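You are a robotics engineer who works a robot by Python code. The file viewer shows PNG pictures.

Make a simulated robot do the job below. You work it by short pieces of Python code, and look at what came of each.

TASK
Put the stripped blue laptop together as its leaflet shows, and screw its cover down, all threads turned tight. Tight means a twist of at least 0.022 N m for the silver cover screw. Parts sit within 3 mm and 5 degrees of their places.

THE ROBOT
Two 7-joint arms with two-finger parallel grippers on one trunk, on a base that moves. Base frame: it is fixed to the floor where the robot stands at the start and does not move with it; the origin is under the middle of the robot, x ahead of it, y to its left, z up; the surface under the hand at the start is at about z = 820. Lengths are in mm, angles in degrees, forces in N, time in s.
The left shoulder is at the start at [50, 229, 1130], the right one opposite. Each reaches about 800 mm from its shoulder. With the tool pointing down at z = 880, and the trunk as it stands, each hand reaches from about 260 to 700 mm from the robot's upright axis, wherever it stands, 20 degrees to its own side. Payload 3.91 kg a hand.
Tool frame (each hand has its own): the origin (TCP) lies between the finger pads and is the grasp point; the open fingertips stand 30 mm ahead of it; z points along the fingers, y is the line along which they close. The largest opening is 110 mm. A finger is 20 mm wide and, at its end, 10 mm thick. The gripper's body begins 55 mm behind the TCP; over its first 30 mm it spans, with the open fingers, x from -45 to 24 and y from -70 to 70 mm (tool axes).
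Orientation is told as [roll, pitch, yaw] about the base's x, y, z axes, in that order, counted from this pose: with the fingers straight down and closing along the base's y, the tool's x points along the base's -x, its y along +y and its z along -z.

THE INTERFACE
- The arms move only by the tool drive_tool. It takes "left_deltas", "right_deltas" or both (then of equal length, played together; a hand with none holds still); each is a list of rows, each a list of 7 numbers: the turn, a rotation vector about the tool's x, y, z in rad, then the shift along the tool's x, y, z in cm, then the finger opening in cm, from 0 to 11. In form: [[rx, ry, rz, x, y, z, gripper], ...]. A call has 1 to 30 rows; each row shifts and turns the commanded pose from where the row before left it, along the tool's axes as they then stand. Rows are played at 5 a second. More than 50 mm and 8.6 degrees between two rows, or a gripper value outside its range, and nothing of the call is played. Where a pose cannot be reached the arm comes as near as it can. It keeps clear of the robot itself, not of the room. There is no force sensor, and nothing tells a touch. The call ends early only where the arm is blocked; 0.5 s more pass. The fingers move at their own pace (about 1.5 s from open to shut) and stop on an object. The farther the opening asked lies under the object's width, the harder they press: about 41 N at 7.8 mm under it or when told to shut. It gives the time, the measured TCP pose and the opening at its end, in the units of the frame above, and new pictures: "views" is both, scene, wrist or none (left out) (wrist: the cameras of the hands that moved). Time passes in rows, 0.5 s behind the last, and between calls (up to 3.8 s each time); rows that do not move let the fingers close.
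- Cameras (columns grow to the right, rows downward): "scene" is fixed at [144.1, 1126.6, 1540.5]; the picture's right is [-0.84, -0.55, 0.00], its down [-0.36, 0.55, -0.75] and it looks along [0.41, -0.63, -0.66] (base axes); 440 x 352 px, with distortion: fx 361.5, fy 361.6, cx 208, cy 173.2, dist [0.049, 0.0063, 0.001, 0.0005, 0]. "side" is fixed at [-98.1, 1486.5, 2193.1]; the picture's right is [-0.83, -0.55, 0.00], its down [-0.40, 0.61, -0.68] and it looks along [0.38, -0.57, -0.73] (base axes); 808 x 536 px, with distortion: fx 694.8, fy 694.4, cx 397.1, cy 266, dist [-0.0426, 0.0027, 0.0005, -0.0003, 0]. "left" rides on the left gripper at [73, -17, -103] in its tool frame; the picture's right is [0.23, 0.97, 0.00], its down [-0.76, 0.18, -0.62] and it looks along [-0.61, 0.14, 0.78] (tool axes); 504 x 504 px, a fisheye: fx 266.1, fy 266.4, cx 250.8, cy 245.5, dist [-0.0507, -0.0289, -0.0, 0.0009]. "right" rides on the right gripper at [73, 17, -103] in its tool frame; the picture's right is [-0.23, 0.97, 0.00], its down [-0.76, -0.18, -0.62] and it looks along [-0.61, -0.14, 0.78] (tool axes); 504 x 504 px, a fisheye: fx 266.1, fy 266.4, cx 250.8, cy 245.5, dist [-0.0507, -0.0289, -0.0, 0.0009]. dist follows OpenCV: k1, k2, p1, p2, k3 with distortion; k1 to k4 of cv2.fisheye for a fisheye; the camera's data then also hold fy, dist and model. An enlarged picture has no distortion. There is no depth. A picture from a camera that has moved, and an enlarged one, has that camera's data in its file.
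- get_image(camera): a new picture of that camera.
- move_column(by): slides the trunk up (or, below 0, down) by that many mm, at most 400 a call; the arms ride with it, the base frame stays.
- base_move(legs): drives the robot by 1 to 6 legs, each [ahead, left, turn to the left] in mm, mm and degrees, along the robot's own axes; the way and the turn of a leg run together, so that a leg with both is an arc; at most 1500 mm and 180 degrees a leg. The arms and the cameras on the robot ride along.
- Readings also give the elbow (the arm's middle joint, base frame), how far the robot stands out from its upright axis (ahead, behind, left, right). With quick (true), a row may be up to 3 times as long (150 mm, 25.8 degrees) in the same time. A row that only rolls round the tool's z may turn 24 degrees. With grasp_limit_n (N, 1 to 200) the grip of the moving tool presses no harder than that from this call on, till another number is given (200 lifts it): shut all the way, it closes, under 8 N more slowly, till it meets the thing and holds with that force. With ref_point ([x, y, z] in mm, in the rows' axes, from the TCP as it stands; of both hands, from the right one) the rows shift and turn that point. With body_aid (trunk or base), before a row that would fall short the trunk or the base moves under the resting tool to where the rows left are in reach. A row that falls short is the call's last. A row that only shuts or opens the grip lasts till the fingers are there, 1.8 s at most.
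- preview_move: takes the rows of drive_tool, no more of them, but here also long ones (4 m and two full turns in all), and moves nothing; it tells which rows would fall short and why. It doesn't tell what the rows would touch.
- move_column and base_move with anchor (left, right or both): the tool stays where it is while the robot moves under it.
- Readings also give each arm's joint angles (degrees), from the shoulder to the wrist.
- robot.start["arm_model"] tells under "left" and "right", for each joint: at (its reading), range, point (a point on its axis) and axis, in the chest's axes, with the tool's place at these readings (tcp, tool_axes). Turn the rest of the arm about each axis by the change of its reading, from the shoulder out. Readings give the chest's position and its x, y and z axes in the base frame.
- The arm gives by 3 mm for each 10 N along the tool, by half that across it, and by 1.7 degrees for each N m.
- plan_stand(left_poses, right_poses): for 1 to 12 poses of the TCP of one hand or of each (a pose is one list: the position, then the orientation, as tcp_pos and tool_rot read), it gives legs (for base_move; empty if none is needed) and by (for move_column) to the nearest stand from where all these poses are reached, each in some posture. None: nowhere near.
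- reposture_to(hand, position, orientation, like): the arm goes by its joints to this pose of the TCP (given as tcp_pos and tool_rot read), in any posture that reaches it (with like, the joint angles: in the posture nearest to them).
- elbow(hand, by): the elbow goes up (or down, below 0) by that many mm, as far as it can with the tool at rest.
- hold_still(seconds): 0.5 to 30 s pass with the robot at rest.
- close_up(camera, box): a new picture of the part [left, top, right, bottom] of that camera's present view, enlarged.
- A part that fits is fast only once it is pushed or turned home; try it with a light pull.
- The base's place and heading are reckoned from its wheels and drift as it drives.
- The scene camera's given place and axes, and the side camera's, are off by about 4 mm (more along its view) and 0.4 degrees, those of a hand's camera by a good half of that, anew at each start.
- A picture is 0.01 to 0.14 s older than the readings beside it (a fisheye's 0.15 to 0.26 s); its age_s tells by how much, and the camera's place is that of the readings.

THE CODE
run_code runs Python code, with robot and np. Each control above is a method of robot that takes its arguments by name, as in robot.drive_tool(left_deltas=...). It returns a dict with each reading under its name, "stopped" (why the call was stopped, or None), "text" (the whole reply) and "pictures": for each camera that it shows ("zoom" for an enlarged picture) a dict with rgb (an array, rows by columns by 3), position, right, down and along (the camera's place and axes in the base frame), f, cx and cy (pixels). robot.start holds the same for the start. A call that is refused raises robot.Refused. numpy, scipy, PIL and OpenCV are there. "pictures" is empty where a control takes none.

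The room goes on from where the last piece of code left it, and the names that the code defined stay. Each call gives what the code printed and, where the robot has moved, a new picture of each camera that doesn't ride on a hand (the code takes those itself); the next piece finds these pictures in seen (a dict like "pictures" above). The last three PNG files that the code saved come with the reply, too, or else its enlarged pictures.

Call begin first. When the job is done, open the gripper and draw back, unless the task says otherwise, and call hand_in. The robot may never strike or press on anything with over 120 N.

Request:
begin()

```text
The code runs in /workdir/runs/start0.
time: 0.0
left_tcp_pos: [282.3, 409.0, 1163.9]
left_tool_rot: [0.0, -0.1, 0.1]
left_opening: 110.2
left_joint angles: [24.4, 123.1, -1.5, 113.1, 128.3, -99.6, 18.7]
left_elbow: [-4.0, 487.8, 1289.3]
right_tcp_pos: [412.2, 55.7, 1128.0]
right_tool_rot: [0.0, -0.1, -0.1]
right_opening: 109.9
right_joint angles: [104.2, 1.5, -72.4, 78.3, -79.0, 110.1, -99.0]
right_elbow: [350.0, -214.5, 1211.7]
trunk travel left (down, up): [-350.0, 153.0]
robot x, y, heading: [-0.6, -2.8, 0.1]
stands out: [458.0, 295.0, 560.0, 295.0]
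chest position: [0.4, -0.1, 1130.3]
chest axes: [[1.0, 0.0, 0.0], [0.0, 1.0, 0.0], [0.0, 0.0, 1.0]]
at 0 s; pictures: scene, side
```

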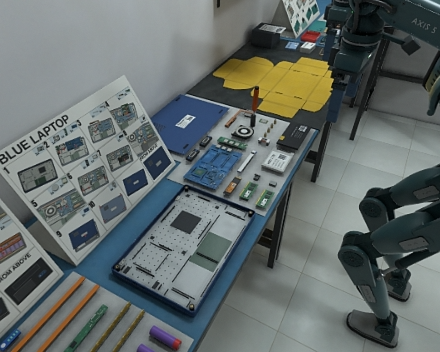

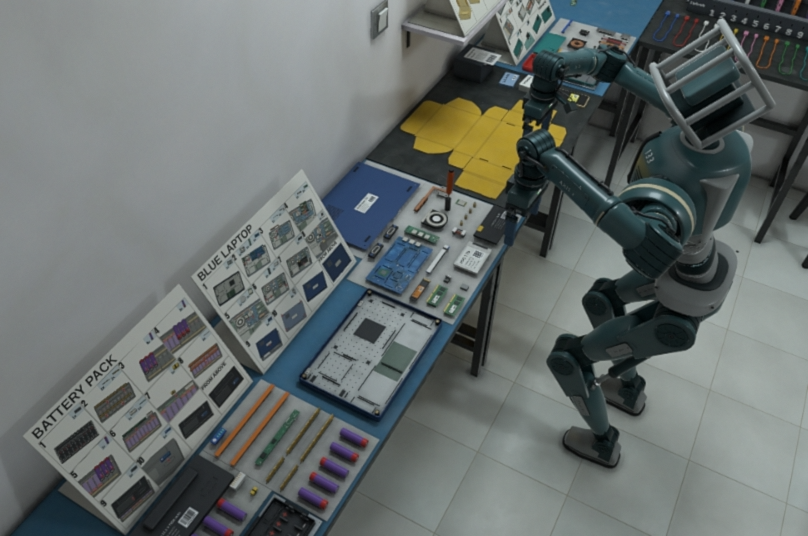

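```python
from PIL import Image
print({k:v for k,v in robot.start.items() if k not in('pictures','text')})
r=robot.close_up(camera='scene',box=[0,70,180,270]); Image.fromarray(r['pictures']['zoom']['rgb']).save('a.png'); print(r['text']); print(r['pictures']['zoom']['rgb'].shape)
r=robot.close_up(camera='scene',box=[150,80,330,230]); Image.fromarray(r['pictures']['zoom']['rgb']).save('b.png')
r=robot.close_up(camera='scene',box=[100,170,270,330]); Image.fromarray(r['pictures']['zoom']['rgb']).save('c.png')
```

```text
{'stopped': None, 'time': 0.0, 'left_tcp_pos': [282.3, 409.0, 1163.9], 'left_tool_rot': [0.0, -0.1, 0.1], 'left_opening': 110.2, 'left_joint angles': [24.4, 123.1, -1.5, 113.1, 128.3, -99.6, 18.7], 'left_elbow': [-4.0, 487.8, 1289.3], 'right_tcp_pos': [412.2, 55.7, 1128.0], 'right_tool_rot': [0.0, -0.1, -0.1], 'right_opening': 109.9, 'right_joint angles': [104.2, 1.5, -72.4, 78.3, -79.0, 110.1, -99.0], 'right_elbow': [350.0, -214.5, 1211.7], 'trunk travel left (down, up)': [-350.0, 153.0], 'robot x, y, heading': [-0.6, -2.8, 0.1], 'stands out': [458.0, 295.0, 560.0, 295.0], 'chest position': [0.4, -0.1, 1130.3], 'chest axes': [[1.0, 0.0, 0.0], [0.0, 1.0, 0.0], [0.0, 0.0, 1.0]], 'arm_model': {'left': {'at': [24.4, 123.13, -1.45, 113.05, 128.29, -99.57, 18.69], 'range': [[-66.0, 170.0], [-23.0, 147.0], [-147.0, 147.0], [2.0, 144.0], [-164.0, 164.0], [-115.0, 115.0], [-172.0, 172.0]], 'point': [[50.0, 164.6, 0.0], [50.0, 229.0, 0.0], [29.0, 306.9, 46.3], [-1.6, 488.9, 162.2], [91.1, 474.1, 190.5], [281.7, 409.8, 224.6], [281.8, 409.9, 169.6]], 'axis': [[0.0, -1.0, 0.0], [0.9107, 0.0, 0.4131], [0.2258, -0.8374, -0.4977], [0.3228, 0.5464, -0.7728], [-0.9342, 0.3152, -0.1673], [-0.3195, -0.9476, -0.0015], [-0.0015, -0.0011, 1.0]], 'slides': [False, False, False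, False, False, False, False], 'tcp': [282.0, 410.0, 34.6], 'tool_axes': [[-1.0, -0.001, -0.0015], [-0.001, 1.0, 0.0011], [0.0015, 0.0011, -1.0]]}, 'right': {'at': [104.21, 1.49, -72.36, 78.3, -78.98, 110.08, -99.01], 'range': [[-66.0, 170.0], [-23.0, 147.0], [-147.0, 147.0], [2.0, 144.0], [-164.0, 164.0], [-115.0, 115.0], [-172.0, 172.0]], 'point': [[50.0, -164.6, 0.0], [50.0, -229.0, 0.0], [140.1, -231.4, 22.8], [349.4, -218.0, 82.0], [382.7, -133.3, 118.6], [412.8, 55.9, 188.6], [412.8, 55.9, 133.6]], 'axis': [[0.0, -1.0, 0.0], [0.2454, 0.0, -0.9694], [0.9691, -0.026, 0.2453], [-0.2415, -0.3029, 0.9219], [0.1472, 0.9276, 0.3433], [-0.9876, 0.1567, 0.0], [0.0, 0.0, -1.0]], 'slides': [False, False, False, False, False, False, False], 'tcp': [412.8, 55.9, -1.4], 'tool_axes': [[-1.0, 0.0001, 0.0], [0.0001, 1.0, 0.0], [0.0, 0.0, -1.0]]}}}
1.76 times; it has an f, cx and cy of its own
(351, 440, 3)
at 0 s; pictures: a.png, b.png, c.png
```

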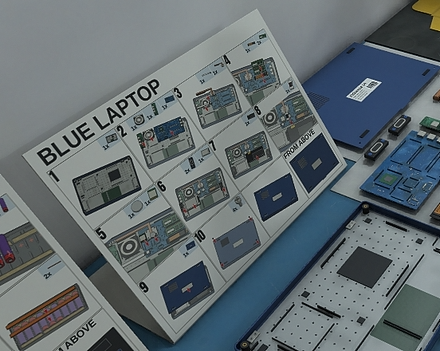

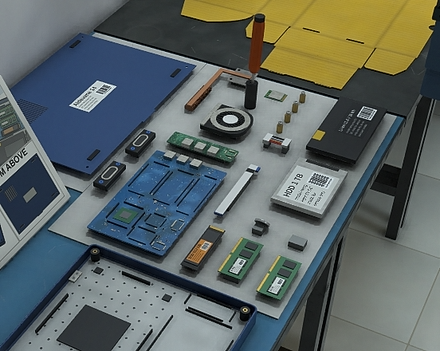

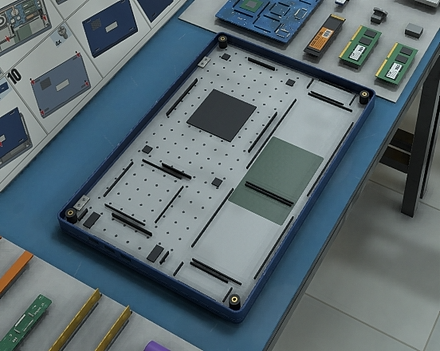

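```python
import cv2
from scipy.spatial.transform import Rotation as Rot
def save(a,n): Image.fromarray(a).save(n)
r=robot.get_image(camera='left'); print({k:v for k,v in r['pictures']['left'].items() if k!='rgb'}); L=r['pictures']['left']['rgb']
r=robot.get_image(camera='right'); R=r['pictures']['right']['rgb']
save(np.hstack([L,R]),'a.png')
r=robot.close_up(camera='side',box=[185,165,365,375]); save(r['pictures']['zoom']['rgb'],'b.png'); print(r['text'],{k:v for k,v in r['pictures']['zoom'].items() if k!='rgb'})
r=robot.close_up(camera='side',box=[320,155,520,325]); save(r['pictures']['zoom']['rgb'],'c.png')
```

```text
{'position': array([ 208.9,  391.9, 1267.3]), 'right': array([-2.282e-01,  9.736e-01,  2.000e-04]), 'down': array([0.7613, 0.1783, 0.6234]), 'along': array([ 0.6069,  0.1425, -0.7819]), 'f': 266.1, 'cx': 250.8, 'cy': 245.5, 'fy': 266.4, 'dist': array([-0.0507, -0.0289, -0.    ,  0.0009]), 'model': 'fisheye', 'age_s': 0.233}
2.55 times; it has an f, cx and cy of its own {'position': array([ -98.1, 1486.5, 2193.1]), 'right': array([-0.8347, -0.5507,  0.    ]), 'down': array([-0.403 ,  0.6107, -0.6816]), 'along': array([ 0.3754, -0.569 , -0.7317]), 'f': 1772.8, 'cx': 716.7, 'cy': 259.1, 'age_s': 0.039}
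at 0 s; pictures: a.png, b.png, c.png
```

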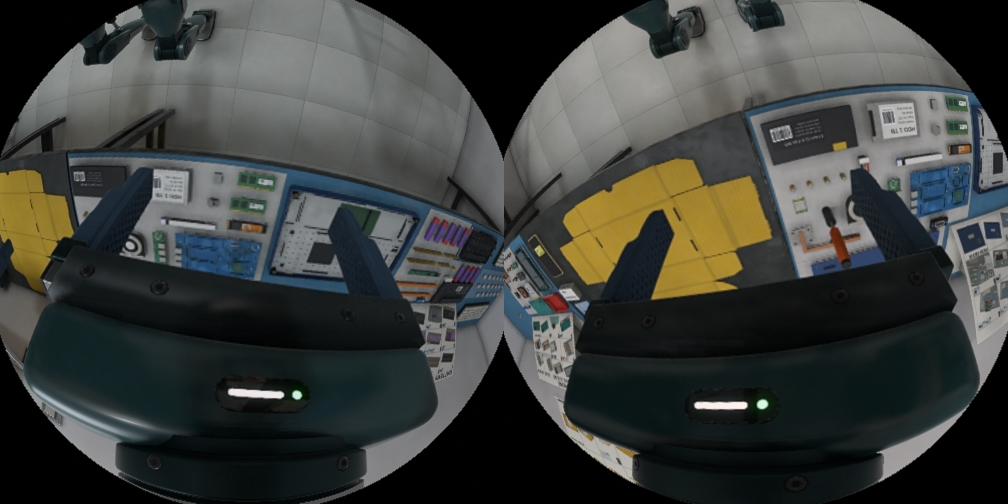

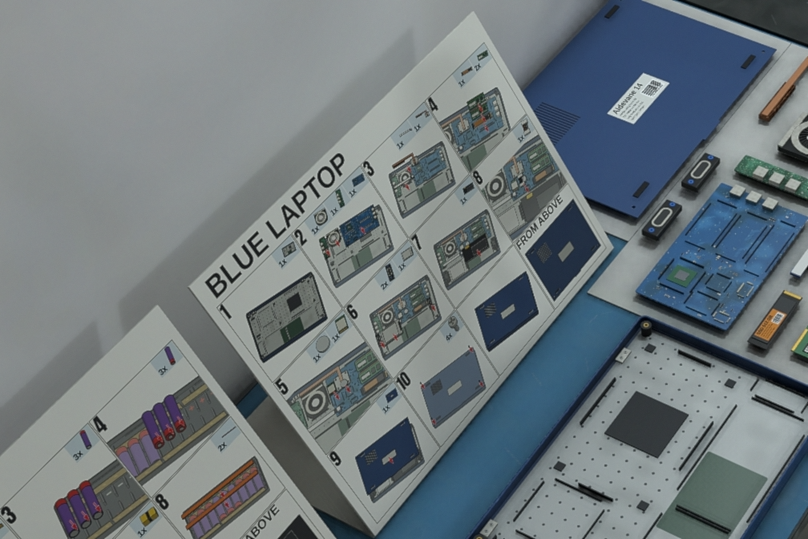

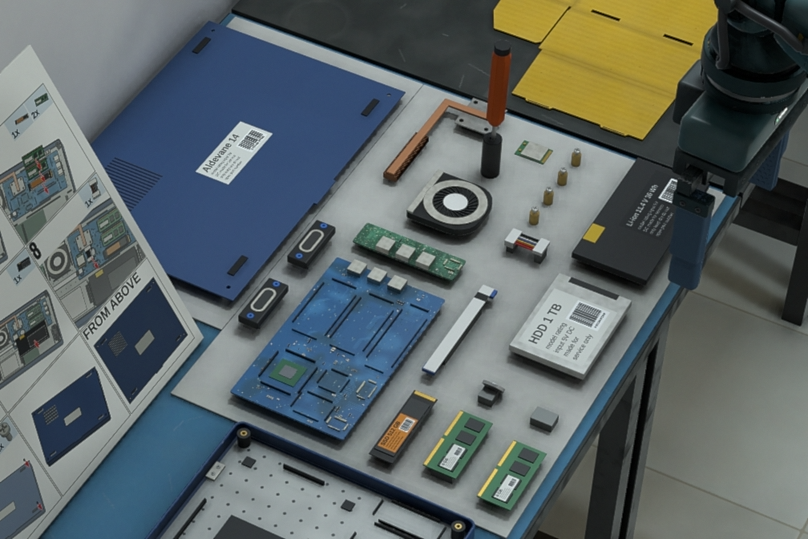

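```python
def proj(p,P):
    P=np.asarray(P,float); d=P-p['position']
    x=d@p['right'];y=d@p['down'];z=d@p['along']
    if p.get('model')=='fisheye':
        r=np.hypot(x,y); th=np.arctan2(r,z); k=p['dist']
        td=th*(1+k[0]*th**2+k[1]*th**4+k[2]*th**6+k[3]*th**8)
        s=td/np.maximum(r,1e-9)
        return np.stack([p['f']*x*s+p['cx'],p['fy']*y*s+p['cy']],-1)
    x=x/z;y=y/z
    if 'dist' in p and p['dist'] is not None:
        k=p['dist'];r2=x*x+y*y;f=1+k[0]*r2+k[1]*r2*r2+k[4]*r2**3
        x,y=x*f+2*k[2]*x*y+k[3]*(r2+2*x*x),y*f+k[2]*(r2+2*y*y)+2*k[3]*x*y
    return np.stack([p['f']*x+p['cx'],p.get('fy',p['f'])*y+p['cy']],-1)
def ray(p,uv):
    u,v=uv
    x=(u-p['cx'])/p['f'];y=(v-p['cy'])/p.get('fy',p['f'])
    if p.get('model')=='fisheye':
        td=np.hypot(x,y);k=p['dist'];th=td
        for i in range(30): th=td/(1+k[0]*th**2+k[1]*th**4+k[2]*th**6+k[3]*th**8)
        s=np.sin(th)/max(td,1e-9); d=p['right']*x*s+p['down']*y*s+p['along']*np.cos(th)
    else:
        if 'dist' in p and p['dist'] is not None:
            x,y=cv2.undistortPoints(np.array([[[x,y]]]),np.eye(3),np.array(p['dist']))[0,0]
        d=p['right']*x+p['down']*y+p['along']
    return d/np.linalg.norm(d)
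def hit(p,uv,z):
    d=ray(p,uv); return p['position']+d*(z-p['position'][2])/d[2]
def tri(obs):
    A=np.zeros((3,3));b=np.zeros(3)
    for p,uv in obs:
        d=ray(p,uv);M=np.eye(3)-np.outer(d,d);A+=M;b+=M@p['position']
    X=np.linalg.solve(A,b)
    return X,[round(float(np.linalg.norm(np.cross(X-p['position'],ray(p,uv)))),2) for p,uv in obs]
def zoom(cam,box):
    return robot.close_up(camera=cam,box=[int(round(b)) for b in box])['pictures']['zoom']
def pic(cam): return robot.get_image(camera=cam)['pictures'][cam]
def warp(ps,G):
    out=np.zeros(G.shape[:2]+(3,),np.uint8);best=np.full(G.shape[:2],-1e9)
    for p in ps:
        uv=proj(p,G).astype(np.float32);h,w=p['rgb'].shape[:2]
        m=np.minimum(np.minimum(uv[...,0],w-1-uv[...,0]),np.minimum(uv[...,1],h-1-uv[...,1]))
        m[((G-p['position'])@p['along'])<=0]=-1
        im=cv2.remap(p['rgb'],uv[...,0],uv[...,1],cv2.INTER_CUBIC)
        s=(m>=0)&(m>best);out[s]=im[s];best[s]=m[s]
    return out
def ortho(ps,x0,x1,y0,y1,z,s,grid=None):
    # picture as the robot sees the table: up=+x, left=+y
    xs=x1-np.arange(int((x1-x0)*s))/s; ys=y1-np.arange(int((y1-y0)*s))/s
    G=np.stack([np.repeat(xs[:,None],len(ys),1),np.repeat(ys[None],len(xs),0),np.full((len(xs),len(ys)),float(z))],-1)
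    im=warp(ps,G)
    if grid:
        for x in np.arange(np.ceil(x0/grid)*grid,x1,grid):
            v=int(round((x1-x)*s)); cv2.line(im,(0,v),(12,v),(255,255,0),1); cv2.putText(im,'%d'%x,(14,v+4),0,0.4,(255,255,0),1)
            for y in np.arange(np.ceil(y0/grid)*grid,y1,grid):
                u=int(round((y1-y)*s)); cv2.drawMarker(im,(u,v),(255,0,255),cv2.MARKER_CROSS,5,1)
        for y in np.arange(np.ceil(y0/grid)*grid,y1,grid):
            u=int(round((y1-y)*s)); cv2.line(im,(u,0),(u,12),(255,255,0),1); cv2.putText(im,'%d'%y,(u-12,24),0,0.4,(255,255,0),1)
    return im
tiles=[zoom('side',[x,y,x+135,y+90]) for x in (280,400) for y in (150,220,290,350)]
print(tiles[0]['rgb'].shape)
save(ortho(tiles,250,850,50,850,820,1.7,50),'a.png')
lt=[zoom('side',[x,y,x+135,y+90]) for x in (180,240) for y in (160,225,290)]
save(lt[4]['rgb'],'b.png')
```

```text
(539, 808, 3)
at 0 s; pictures: a.png, b.png
```

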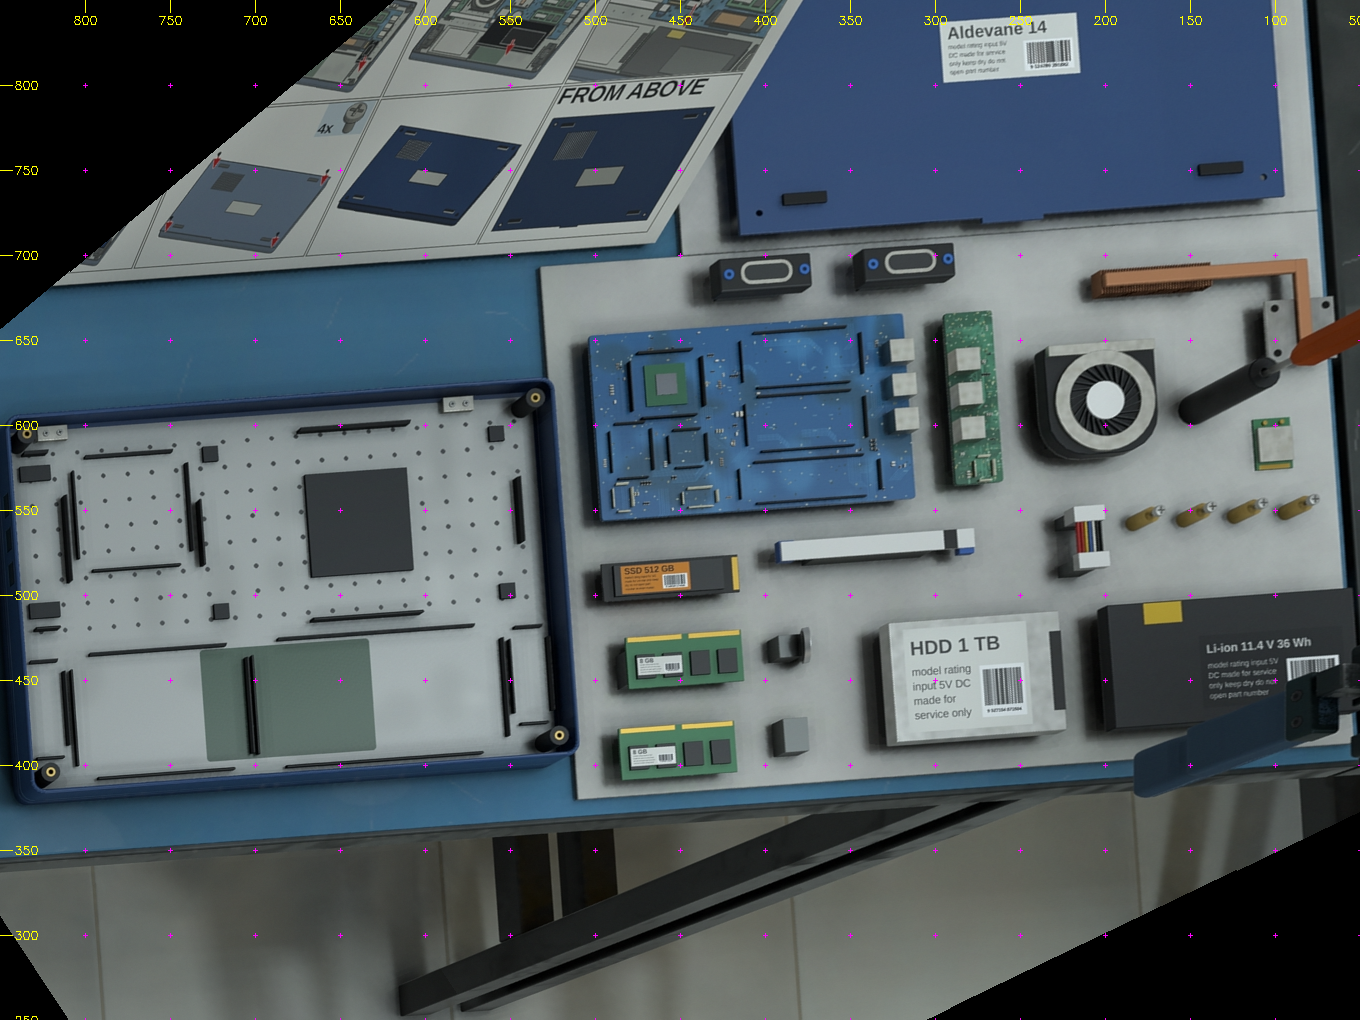

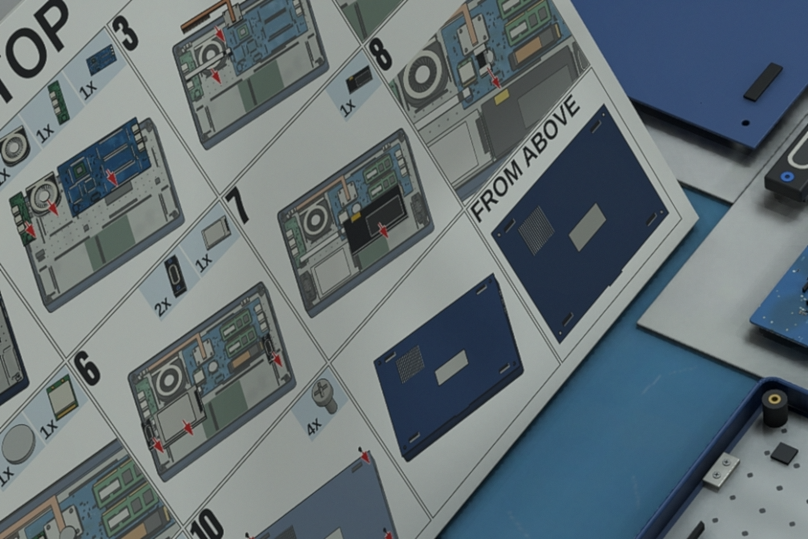

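```python
R0=np.diag([-1.,1,-1])
def RM(rpy): return Rot.from_euler('xyz',rpy,degrees=True).as_matrix()@R0
def RPY(M): return Rot.from_matrix(M@R0).as_euler('xyz',degrees=True)
S={k:v for k,v in robot.start.items() if k!='pictures'}
GR={'left':110.,'right':110.}
def upd(r):
    for k,v in r.items():
        if k not in('pictures','text'): S[k]=v
    if r.get('stopped'): print('STOPPED:',r['stopped'])
    return r
def pose(h): return np.array(S[h+'_tcp_pos'],float),RM(S[h+'_tool_rot'])
def mkrows(p0,M0,p1,M1,g,step=40,astep=8):
    rv=Rot.from_matrix(M0.T@M1).as_rotvec()
    n=max(1,int(np.ceil(np.linalg.norm(p1-p0)/step-1e-6)),int(np.ceil(np.degrees(np.linalg.norm(rv))/astep-1e-6)))
    rows=[];M=M0
    for i in range(n):
        rows.append(list(rv/n)+list(M.T@(p1-p0)/n/10)+[g/10]); M=M@Rot.from_rotvec(rv/n).as_matrix()
    return [[float(x) for x in r] for r in rows]
def st(h=None):
    for a in ([h] if h else ['left','right']):
        print(a,S[a+'_tcp_pos'],S[a+'_tool_rot'],'open',S[a+'_opening'],'J',S[a+'_joint angles'],'elb',S[a+'_elbow'])
    print('t',S['time'],'base',S['robot x, y, heading'],'chest',S['chest position'],'out',S['stands out'])
r=robot.plan_stand(right_poses=[[500,680,830,0,0,3],[500,820,830,0,0,3],[450,120,830,0,0,3],[680,150,830,0,0,3]]); print(r['text'])
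r=robot.plan_stand(left_poses=[[500,680,830,0,0,3],[500,820,830,0,0,3],[450,120,830,0,0,3],[680,150,830,0,0,3]]); print(r['text'])
ct=[zoom('side',[x,y,x+135,y+90]) for x in (320,) for y in (155,205)]
save(np.vstack([c['rgb'] for c in ct]),'a.png')
save(np.vstack([np.hstack([zoom('scene',[x,y,x+74,y+59])['rgb'] for x in (140,205,270)]) for y in (80,125,170)]),'b.png')
```

```text
legs: [[150.0, 600.0, 0.0], [0.0, 0.0, 15.0]]
by: -100.0
legs: [[150.0, 225.0, 0.0], [0.0, 0.0, -30.0]]
by: 0.0
at 0 s; pictures: scene, side, a.png, b.png
```

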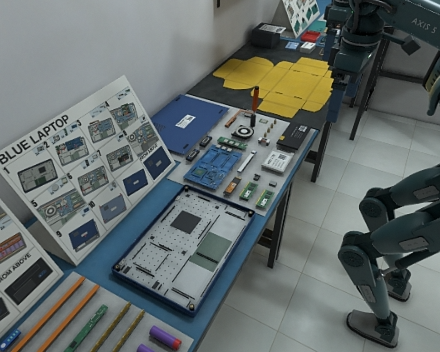

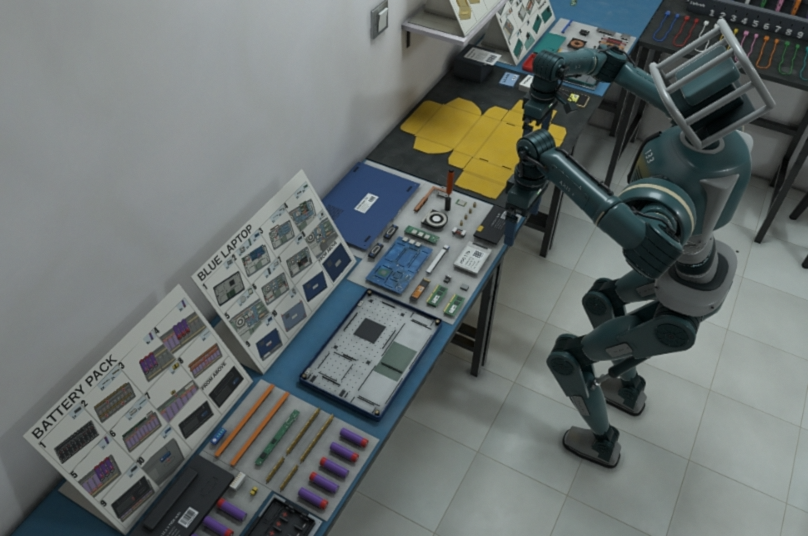

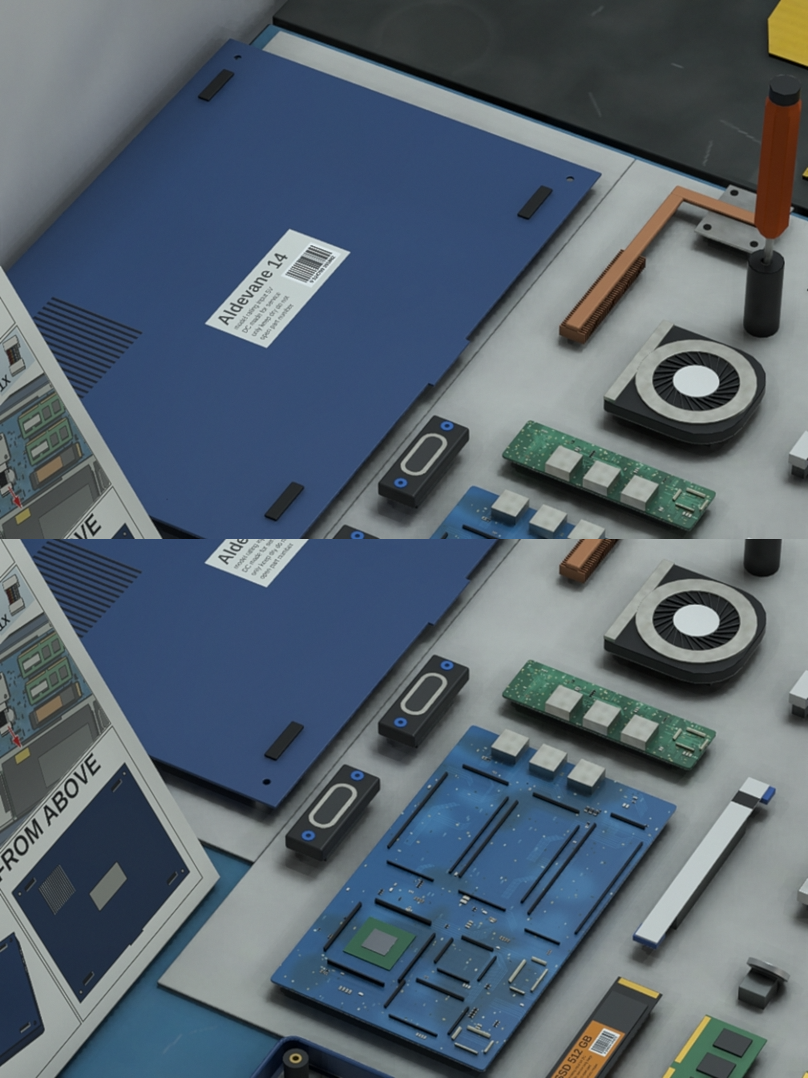

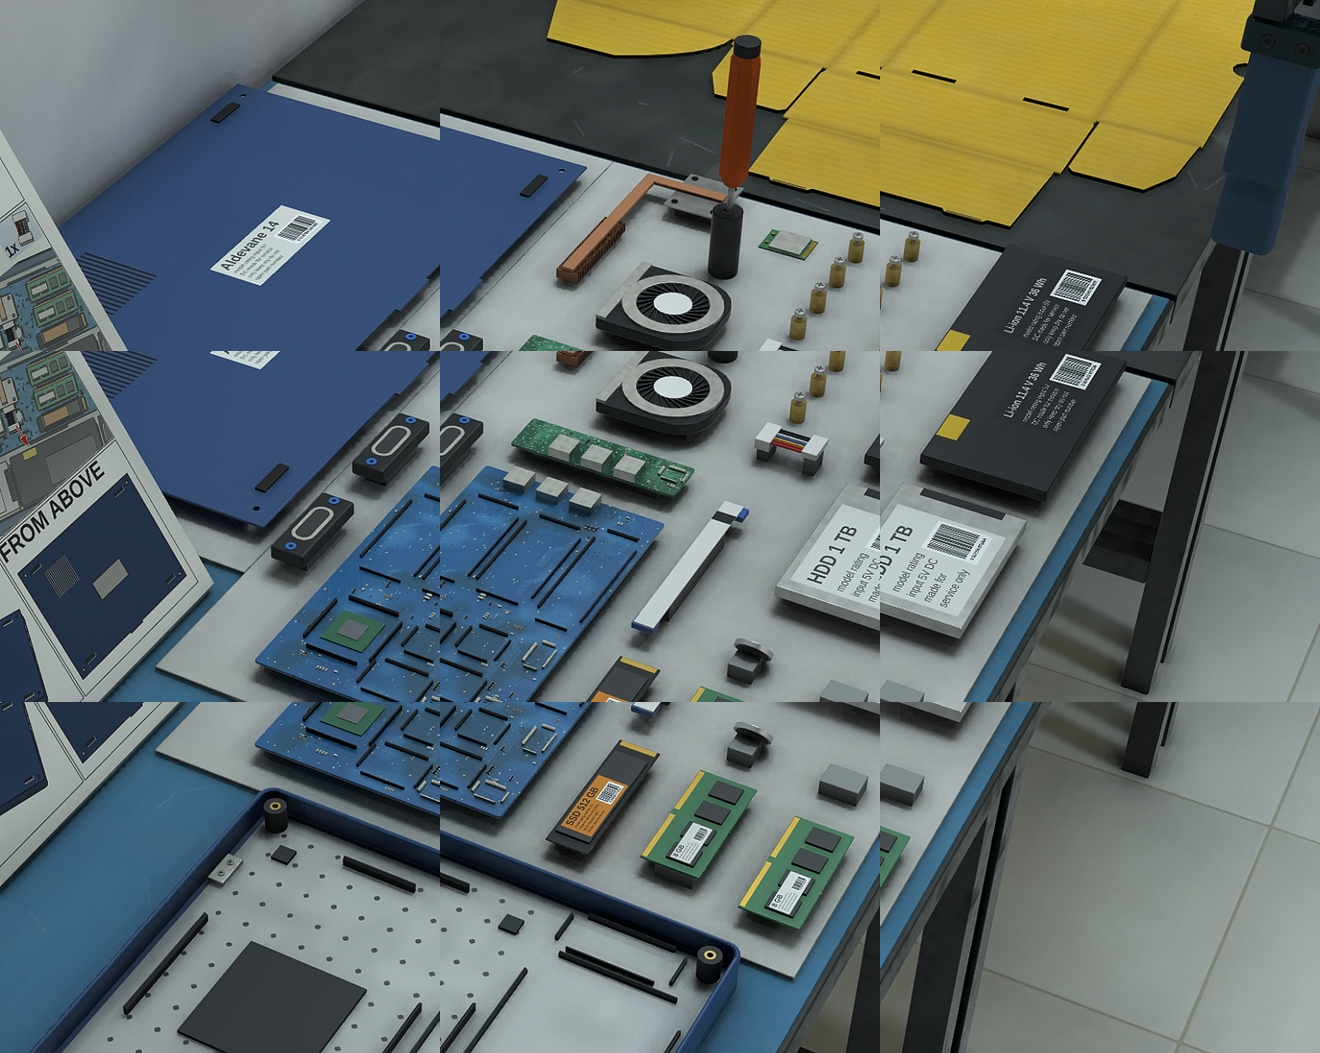

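```python
r=upd(robot.base_move(legs=[[40,620,0]])); print(r['text'])
def move(h,p=None,rpy=None,g=None,step=40,astep=8,M=None,views='none',pad=0,**kw):
    p0,M0=pose(h)
    p1=p0 if p is None else np.array(p,float)
    M1=M if M is not None else (M0 if rpy is None else RM(rpy))
    if g is not None: GR[h]=g
    rows=mkrows(p0,M0,p1,M1,GR[h],step,astep)+[[0,0,0,0,0,0,GR[h]/10]]*pad
    for i in range(0,len(rows),30):
        r=upd(robot.drive_tool(**{h+'_deltas':rows[i:i+30]},views=views,**kw))
        if r['stopped']: print(r['text']);break
    return r
def prev(h,p,rpy):
    p0,M0=pose(h)
    rows=mkrows(p0,M0,np.array(p,float),RM(rpy),GR[h],80,16)
    return robot.preview_move(**{h+'_deltas':rows})['text']
print(prev('left',[560,680,1130],[0,-75,0]))
print(prev('right',[560,640,1130],[0,-75,0]))
```

```text
time: 6.1
left_tcp_pos: [321.0, 1039.0, 1165.1]
left_tool_rot: [0.1, -0.1, -0.3]
left_opening: 110.2
left_joint angles: [24.4, 123.1, -1.5, 113.1, 128.3, -99.6, 18.7]
left_elbow: [36.7, 1119.0, 1292.0]
right_tcp_pos: [449.5, 685.0, 1129.1]
right_tool_rot: [0.0, 0.0, -0.2]
right_opening: 109.9
right_joint angles: [104.2, 1.5, -72.4, 78.3, -79.0, 110.1, -99.0]
right_elbow: [387.8, 414.6, 1211.7]
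trunk travel left (down, up): [-350.0, 153.0]
robot x, y, heading: [38.1, 626.8, -0.1]
stands out: [458.0, 295.0, 559.0, 295.0]
chest position: [36.9, 630.0, 1130.3]
chest axes: [[1.0, -0.0037, 0.0001], [0.0037, 1.0, 0.0003], [-0.0001, -0.0003, 1.0]]
left hand would fall short: row 5, 6 (row 5: the arm would meet the other arm; short by 19.0 mm and 3.0 degrees; the last pose is in reach with the trunk moved by 50.0 mm; with body_aid the robot looks for a place from which the rows are in reach)
every row is in reach
at 6 s; pictures: scene, side
```

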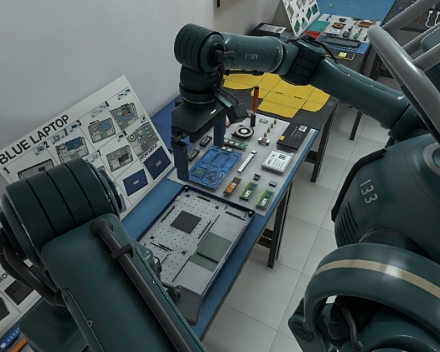

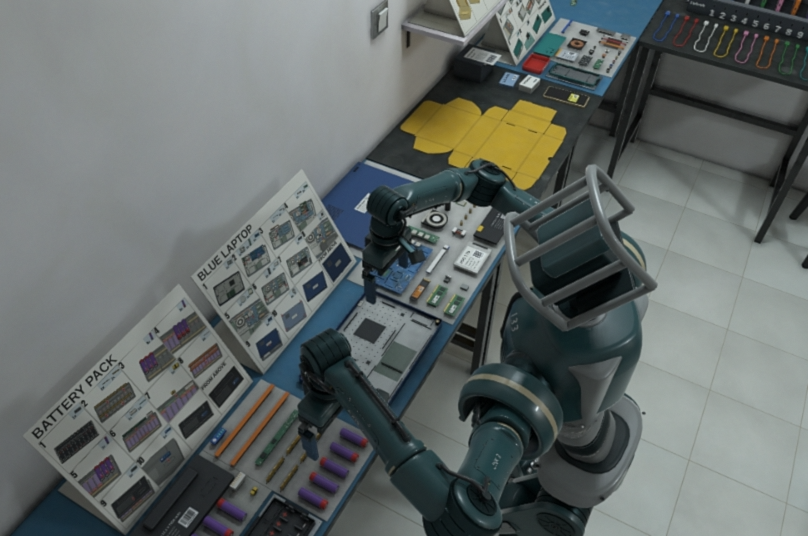

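```python
print(prev('right',[600,660,1130],[0,-60,0]))
r=move('right',[600,660,1130],[0,-60,0]); st()
p=pic('right'); save(p['rgb'],'a.png')
```

```text
every row is in reach
left [321.0, 1039.4, 1165.0] [0.1, -0.1, -0.3] open 110.2 J [24.5, 123.1, -1.6, 113.2, 128.2, -99.5, 18.7] elb [36.8, 1120.7, 1294.0]
right [601.5, 659.6, 1128.4] [-0.3, -59.9, 0.6] open 109.9 J [112.1, 10.0, -98.0, 94.0, -128.9, 79.8, -90.1] elb [374.4, 366.1, 1242.6]
t 8.1 base [38.1, 626.9, -0.1] chest [36.7, 630.6, 1131.0] out [596.0, 295.0, 560.0, 317.0]
at 8 s; pictures: scene, side, a.png
```

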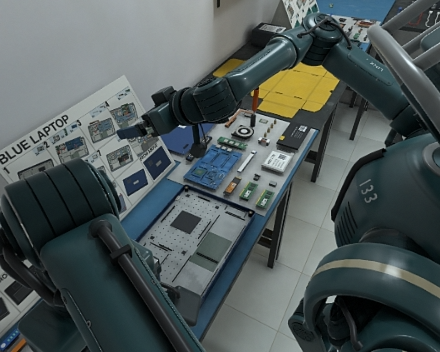

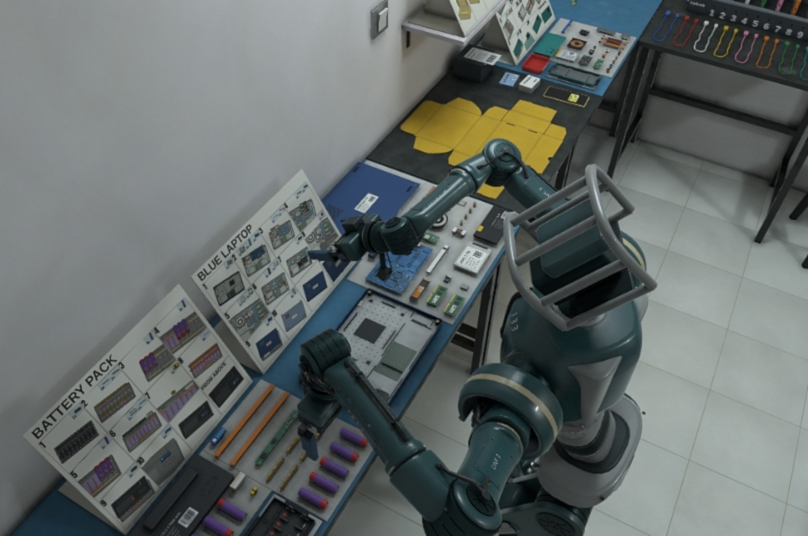

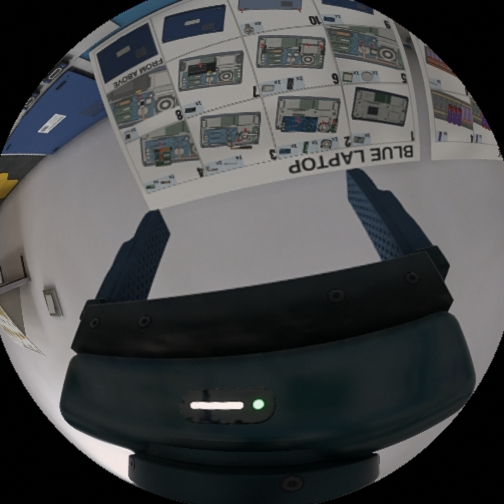

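```python
sd=seen['side']
TR,e=tri([(p,(149,209)),(sd,(303,170))]);print(TR,e)
TL,e=tri([(p,(421,163)),(sd,(191,276))]);print(TL,e)
BR=hit(sd,(355,262),821);BL=hit(sd,(264,374),821);print(BR,BL)
r=move('right',[620,650,1060],[0,-48,0]); st('right')
p=pic('right'); save(p['rgb'],'a.png')
```

```text
[ 850.91314399  477.21859526 1082.20835919] [0.19, 0.19]
[ 821.22932809  897.26843511 1089.32200535] [0.67, 0.67]
[709.40183563 470.02234879 821.        ] [676.17292195 883.770224   821.        ]
right [619.0, 650.9, 1062.9] [0.4, -48.1, -0.7] open 109.9 J [105.6, 9.9, -98.9, 87.5, -122.3, 75.7, -95.4] elb [384.0, 366.6, 1209.9]
t 9.0 base [38.1, 626.9, -0.1] chest [36.7, 630.6, 1131.0] out [611.0, 295.0, 560.0, 321.0]
at 9 s; pictures: scene, side, a.png
```

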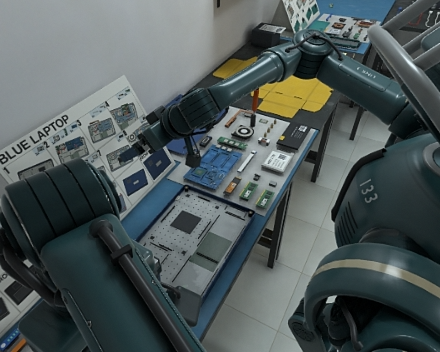

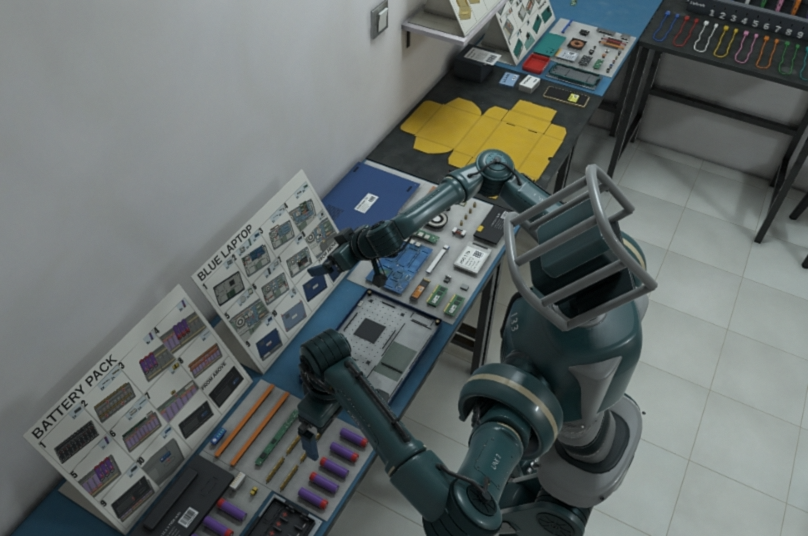

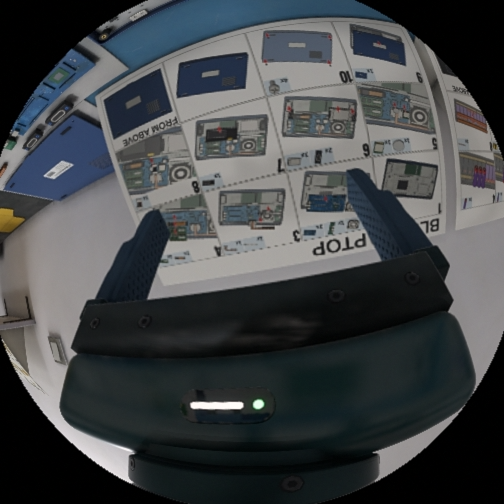

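```python
def leafG(u0,u1,v0,v1,s):
    ex=((TR-TL)+(BR-BL))/2; ey=((BL-TL)+(BR-TR))/2; O=(TL+TR+BL+BR)/4-ex/2-ey/2
    us=np.linspace(u0,u1,int((u1-u0)*420*s)); vs=np.linspace(v0,v1,int((v1-v0)*300*s))
    return O+us[None,:,None]*ex+vs[:,None,None]*ey
def tiles_for(cam,p,G,sz=84,ov=0.7):
    uv=proj(p,G[::10,::10]).reshape(-1,2); lo=uv.min(0);hi=uv.max(0)
    nx=max(1,int(np.ceil((hi[0]-lo[0]-sz)/(sz*ov)))+1);ny=max(1,int(np.ceil((hi[1]-lo[1]-sz)/(sz*ov)))+1)
    cx=np.linspace(lo[0]+sz/2,hi[0]-sz/2,nx) if nx>1 else [(lo[0]+hi[0])/2]
    cy=np.linspace(lo[1]+sz/2,hi[1]-sz/2,ny) if ny>1 else [(lo[1]+hi[1])/2]
    H,W=p['rgb'].shape[:2];out=[]
    for x in cx:
        for y in cy:
            x=np.clip(x,sz/2,W-sz/2);y=np.clip(y,sz/2,H-sz/2)
            try: out.append(zoom(cam,[x-sz/2,y-sz/2,x+sz/2,y+sz/2]))
            except Exception as e: print(e)
    return out
LT1=tiles_for('right',p,leafG(0,1,0.38,1,1)); print(len(LT1),LT1[0]['rgb'].shape,LT1[0]['f'])
r=move('right',[660,690,1110],[0,-66,0]); st('right')
p=pic('right')
LT2=tiles_for('right',p,leafG(0,1,0.05,0.7,1))
save(warp(LT2,leafG(0,0.52,0.08,0.70,6.2)),'a.png');save(warp(LT2,leafG(0.48,1,0.08,0.70,6.2)),'b.png')
save(warp(LT1,leafG(0,1,0.38,1,3.6)),'c.png')
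```

```text
18 (504, 504, 3) 455.7
right [661.0, 690.1, 1106.3] [-0.6, -66.1, 0.4] open 109.9 J [107.3, 1.7, -102.6, 78.7, -137.9, 72.0, -89.5] elb [383.6, 411.0, 1217.0]
t 10.1 base [38.1, 626.9, -0.1] chest [36.8, 630.7, 1131.0] out [655.0, 295.0, 560.0, 295.0]
at 10 s; pictures: scene, side, a.png, b.png, c.png
```

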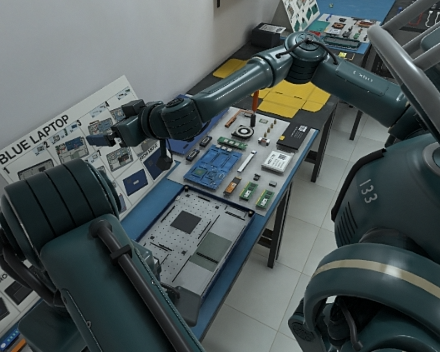

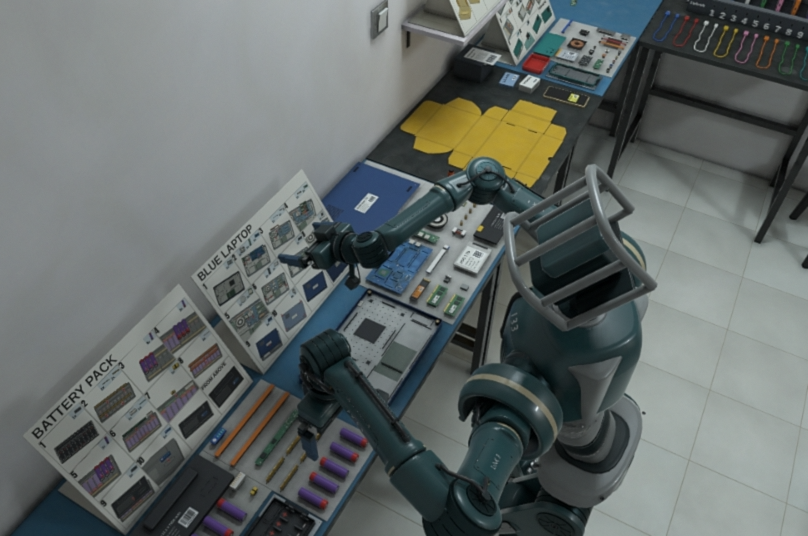

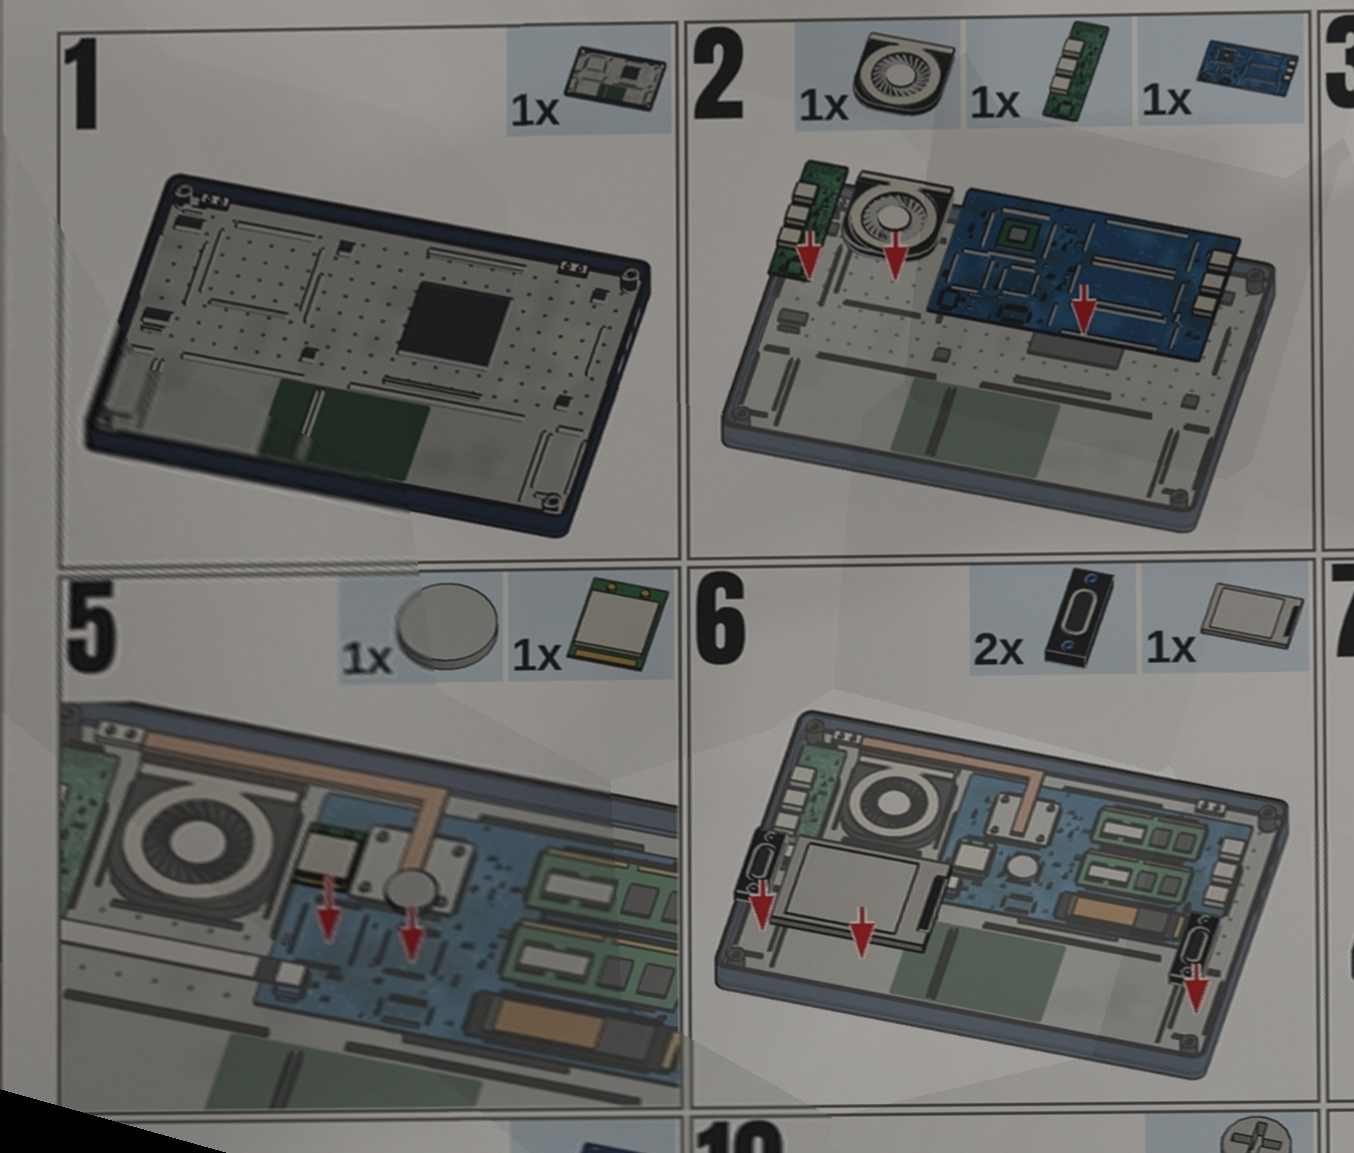

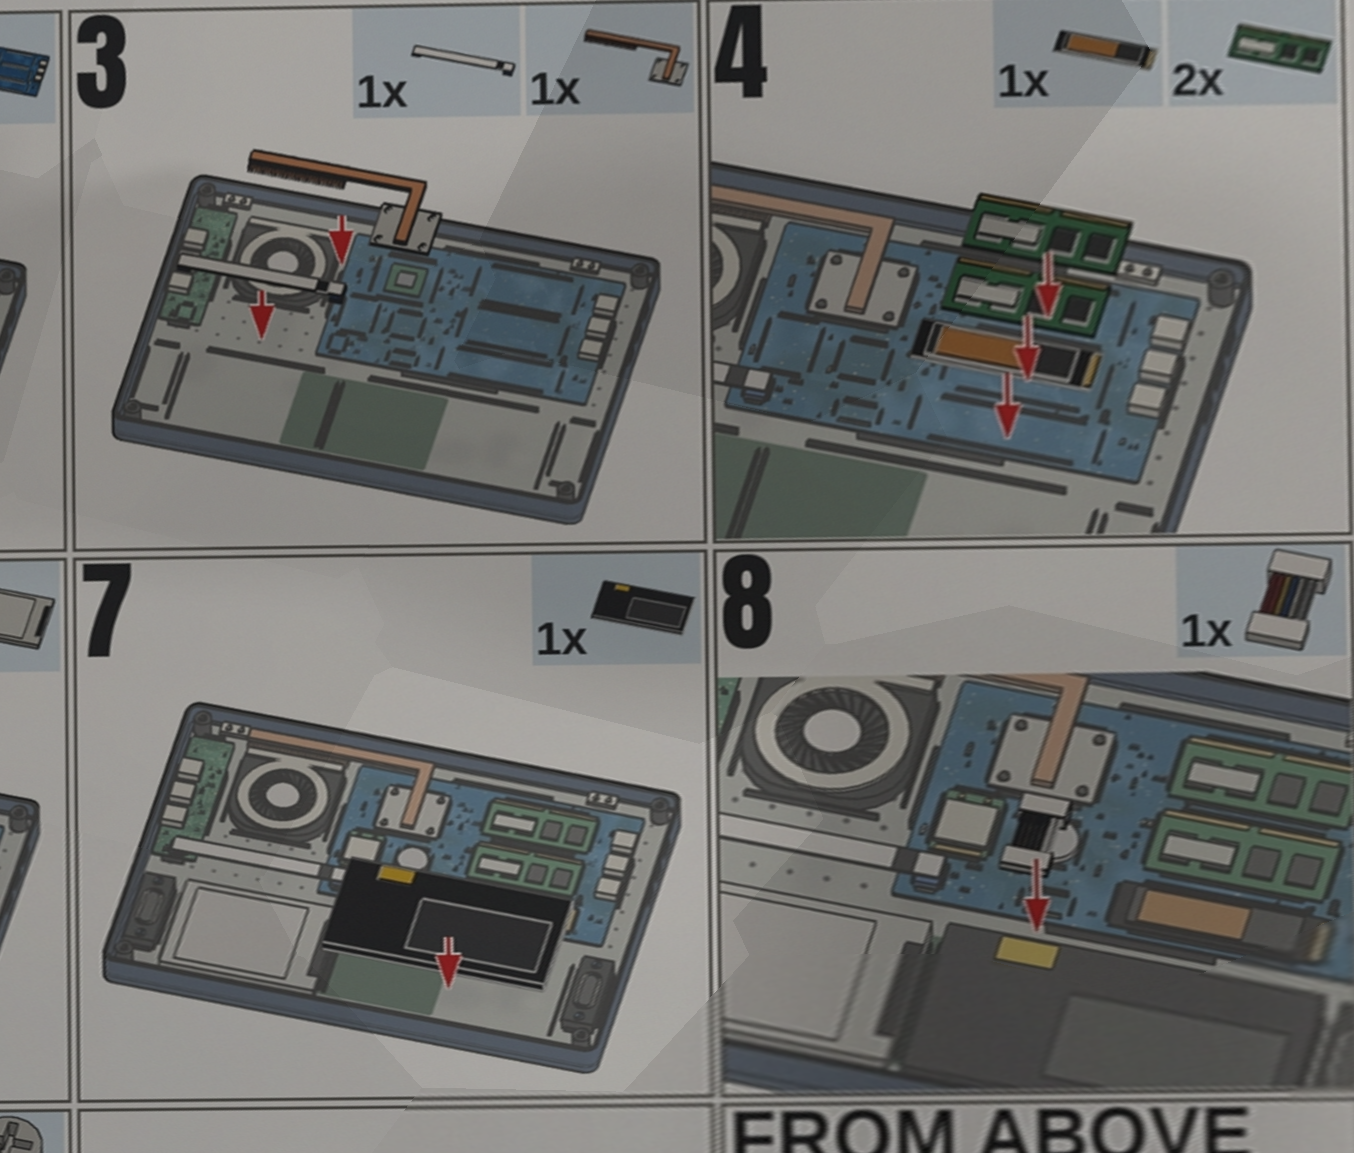

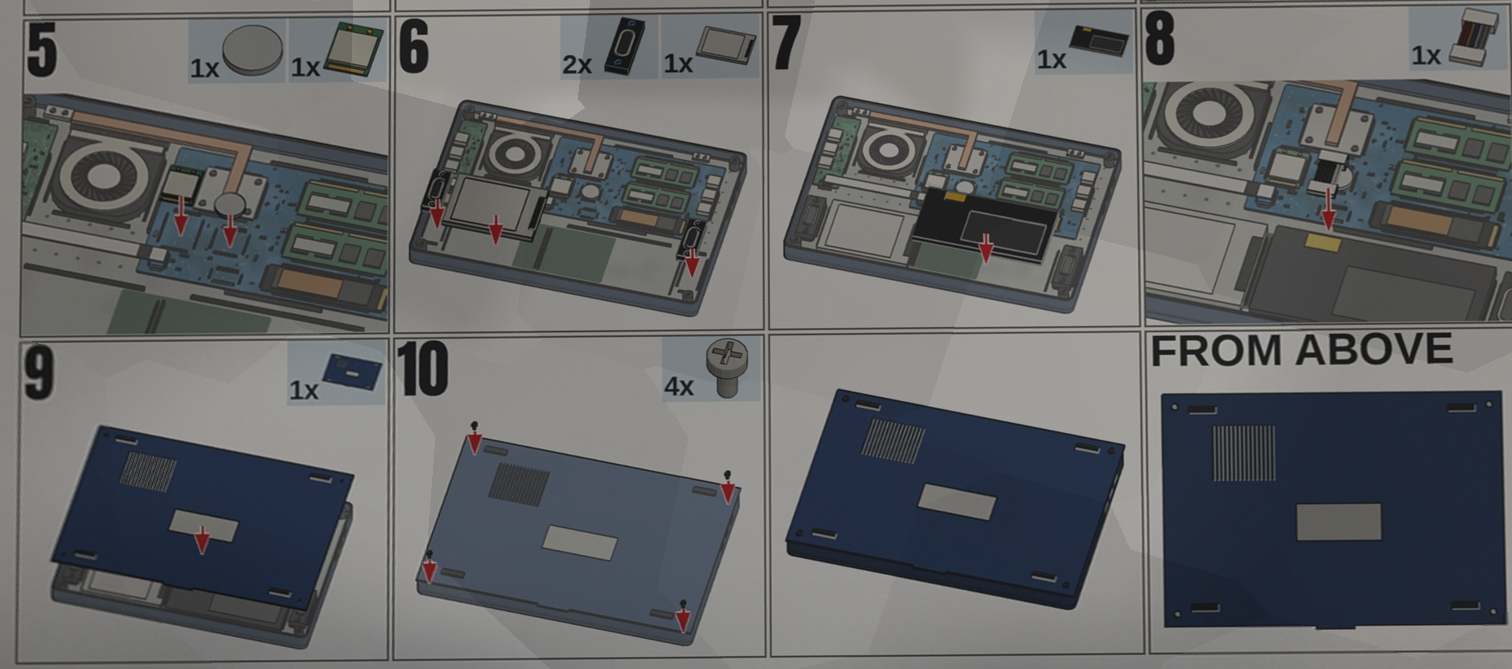

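```python
r=move('right',[480,560,1100],[0,0,0]); st('right')
s0=robot.start['pictures']
for uv in [(477,372),(545,257),(478,366)]: print('foot',hit(s0['side'],uv,0))
print('leg',tri([(s0['side'],(477,372)),(s0['scene'],(270,268))]))
print('knee L',tri([(s0['side'],(565,355)),(s0['scene'],(355,250))]))
print('toe L',hit(s0['side'],(563,440),0))
P=[[600,835,870,0,0,3],[390,825,870,0,0,3],[680,100,870,0,0,3],[460,130,870,0,0,3],[410,455,870,0,0,3],[720,255,870,0,0,3],[600,150,950,0,0,3],[600,835,950,0,0,3]]
print(robot.plan_stand(right_poses=P)['text'])
print(robot.plan_stand(left_poses=P)['text'])
save(zoom('side',[400,230,660,480])['rgb'],'a.png')
```

```text
right [479.5, 556.9, 1100.5] [0.2, 0.2, 0.0] open 109.9 J [107.6, 24.6, -83.9, 92.1, -73.0, 102.5, -110.0] elb [363.2, 287.4, 1217.8]
t 12.4 base [38.1, 626.9, -0.1] chest [36.8, 630.8, 1131.0] out [488.0, 295.0, 560.0, 401.0]
foot [472.96983335  72.12971031   0.        ]
foot [ 516.53927806 -620.4080884     0.        ]
foot [483.10430909  46.00203048   0.        ]
leg (array([443.60899604, 143.89991945,  92.95530738]), [10.59, 10.59])
knee L (array([145.48738024, 225.95733286, 533.88784729]), [3.02, 3.02])
toe L [ 80.5805685 157.4607549   0.       ]
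legs: [[75.0, -75.0, 0.0], [0.0, 0.0, 60.0]]
by: -300.0
legs: [[75.0, -150.0, 0.0], [0.0, 0.0, -90.0]]
by: -300.0
at 12 s; pictures: scene, side, a.png
```

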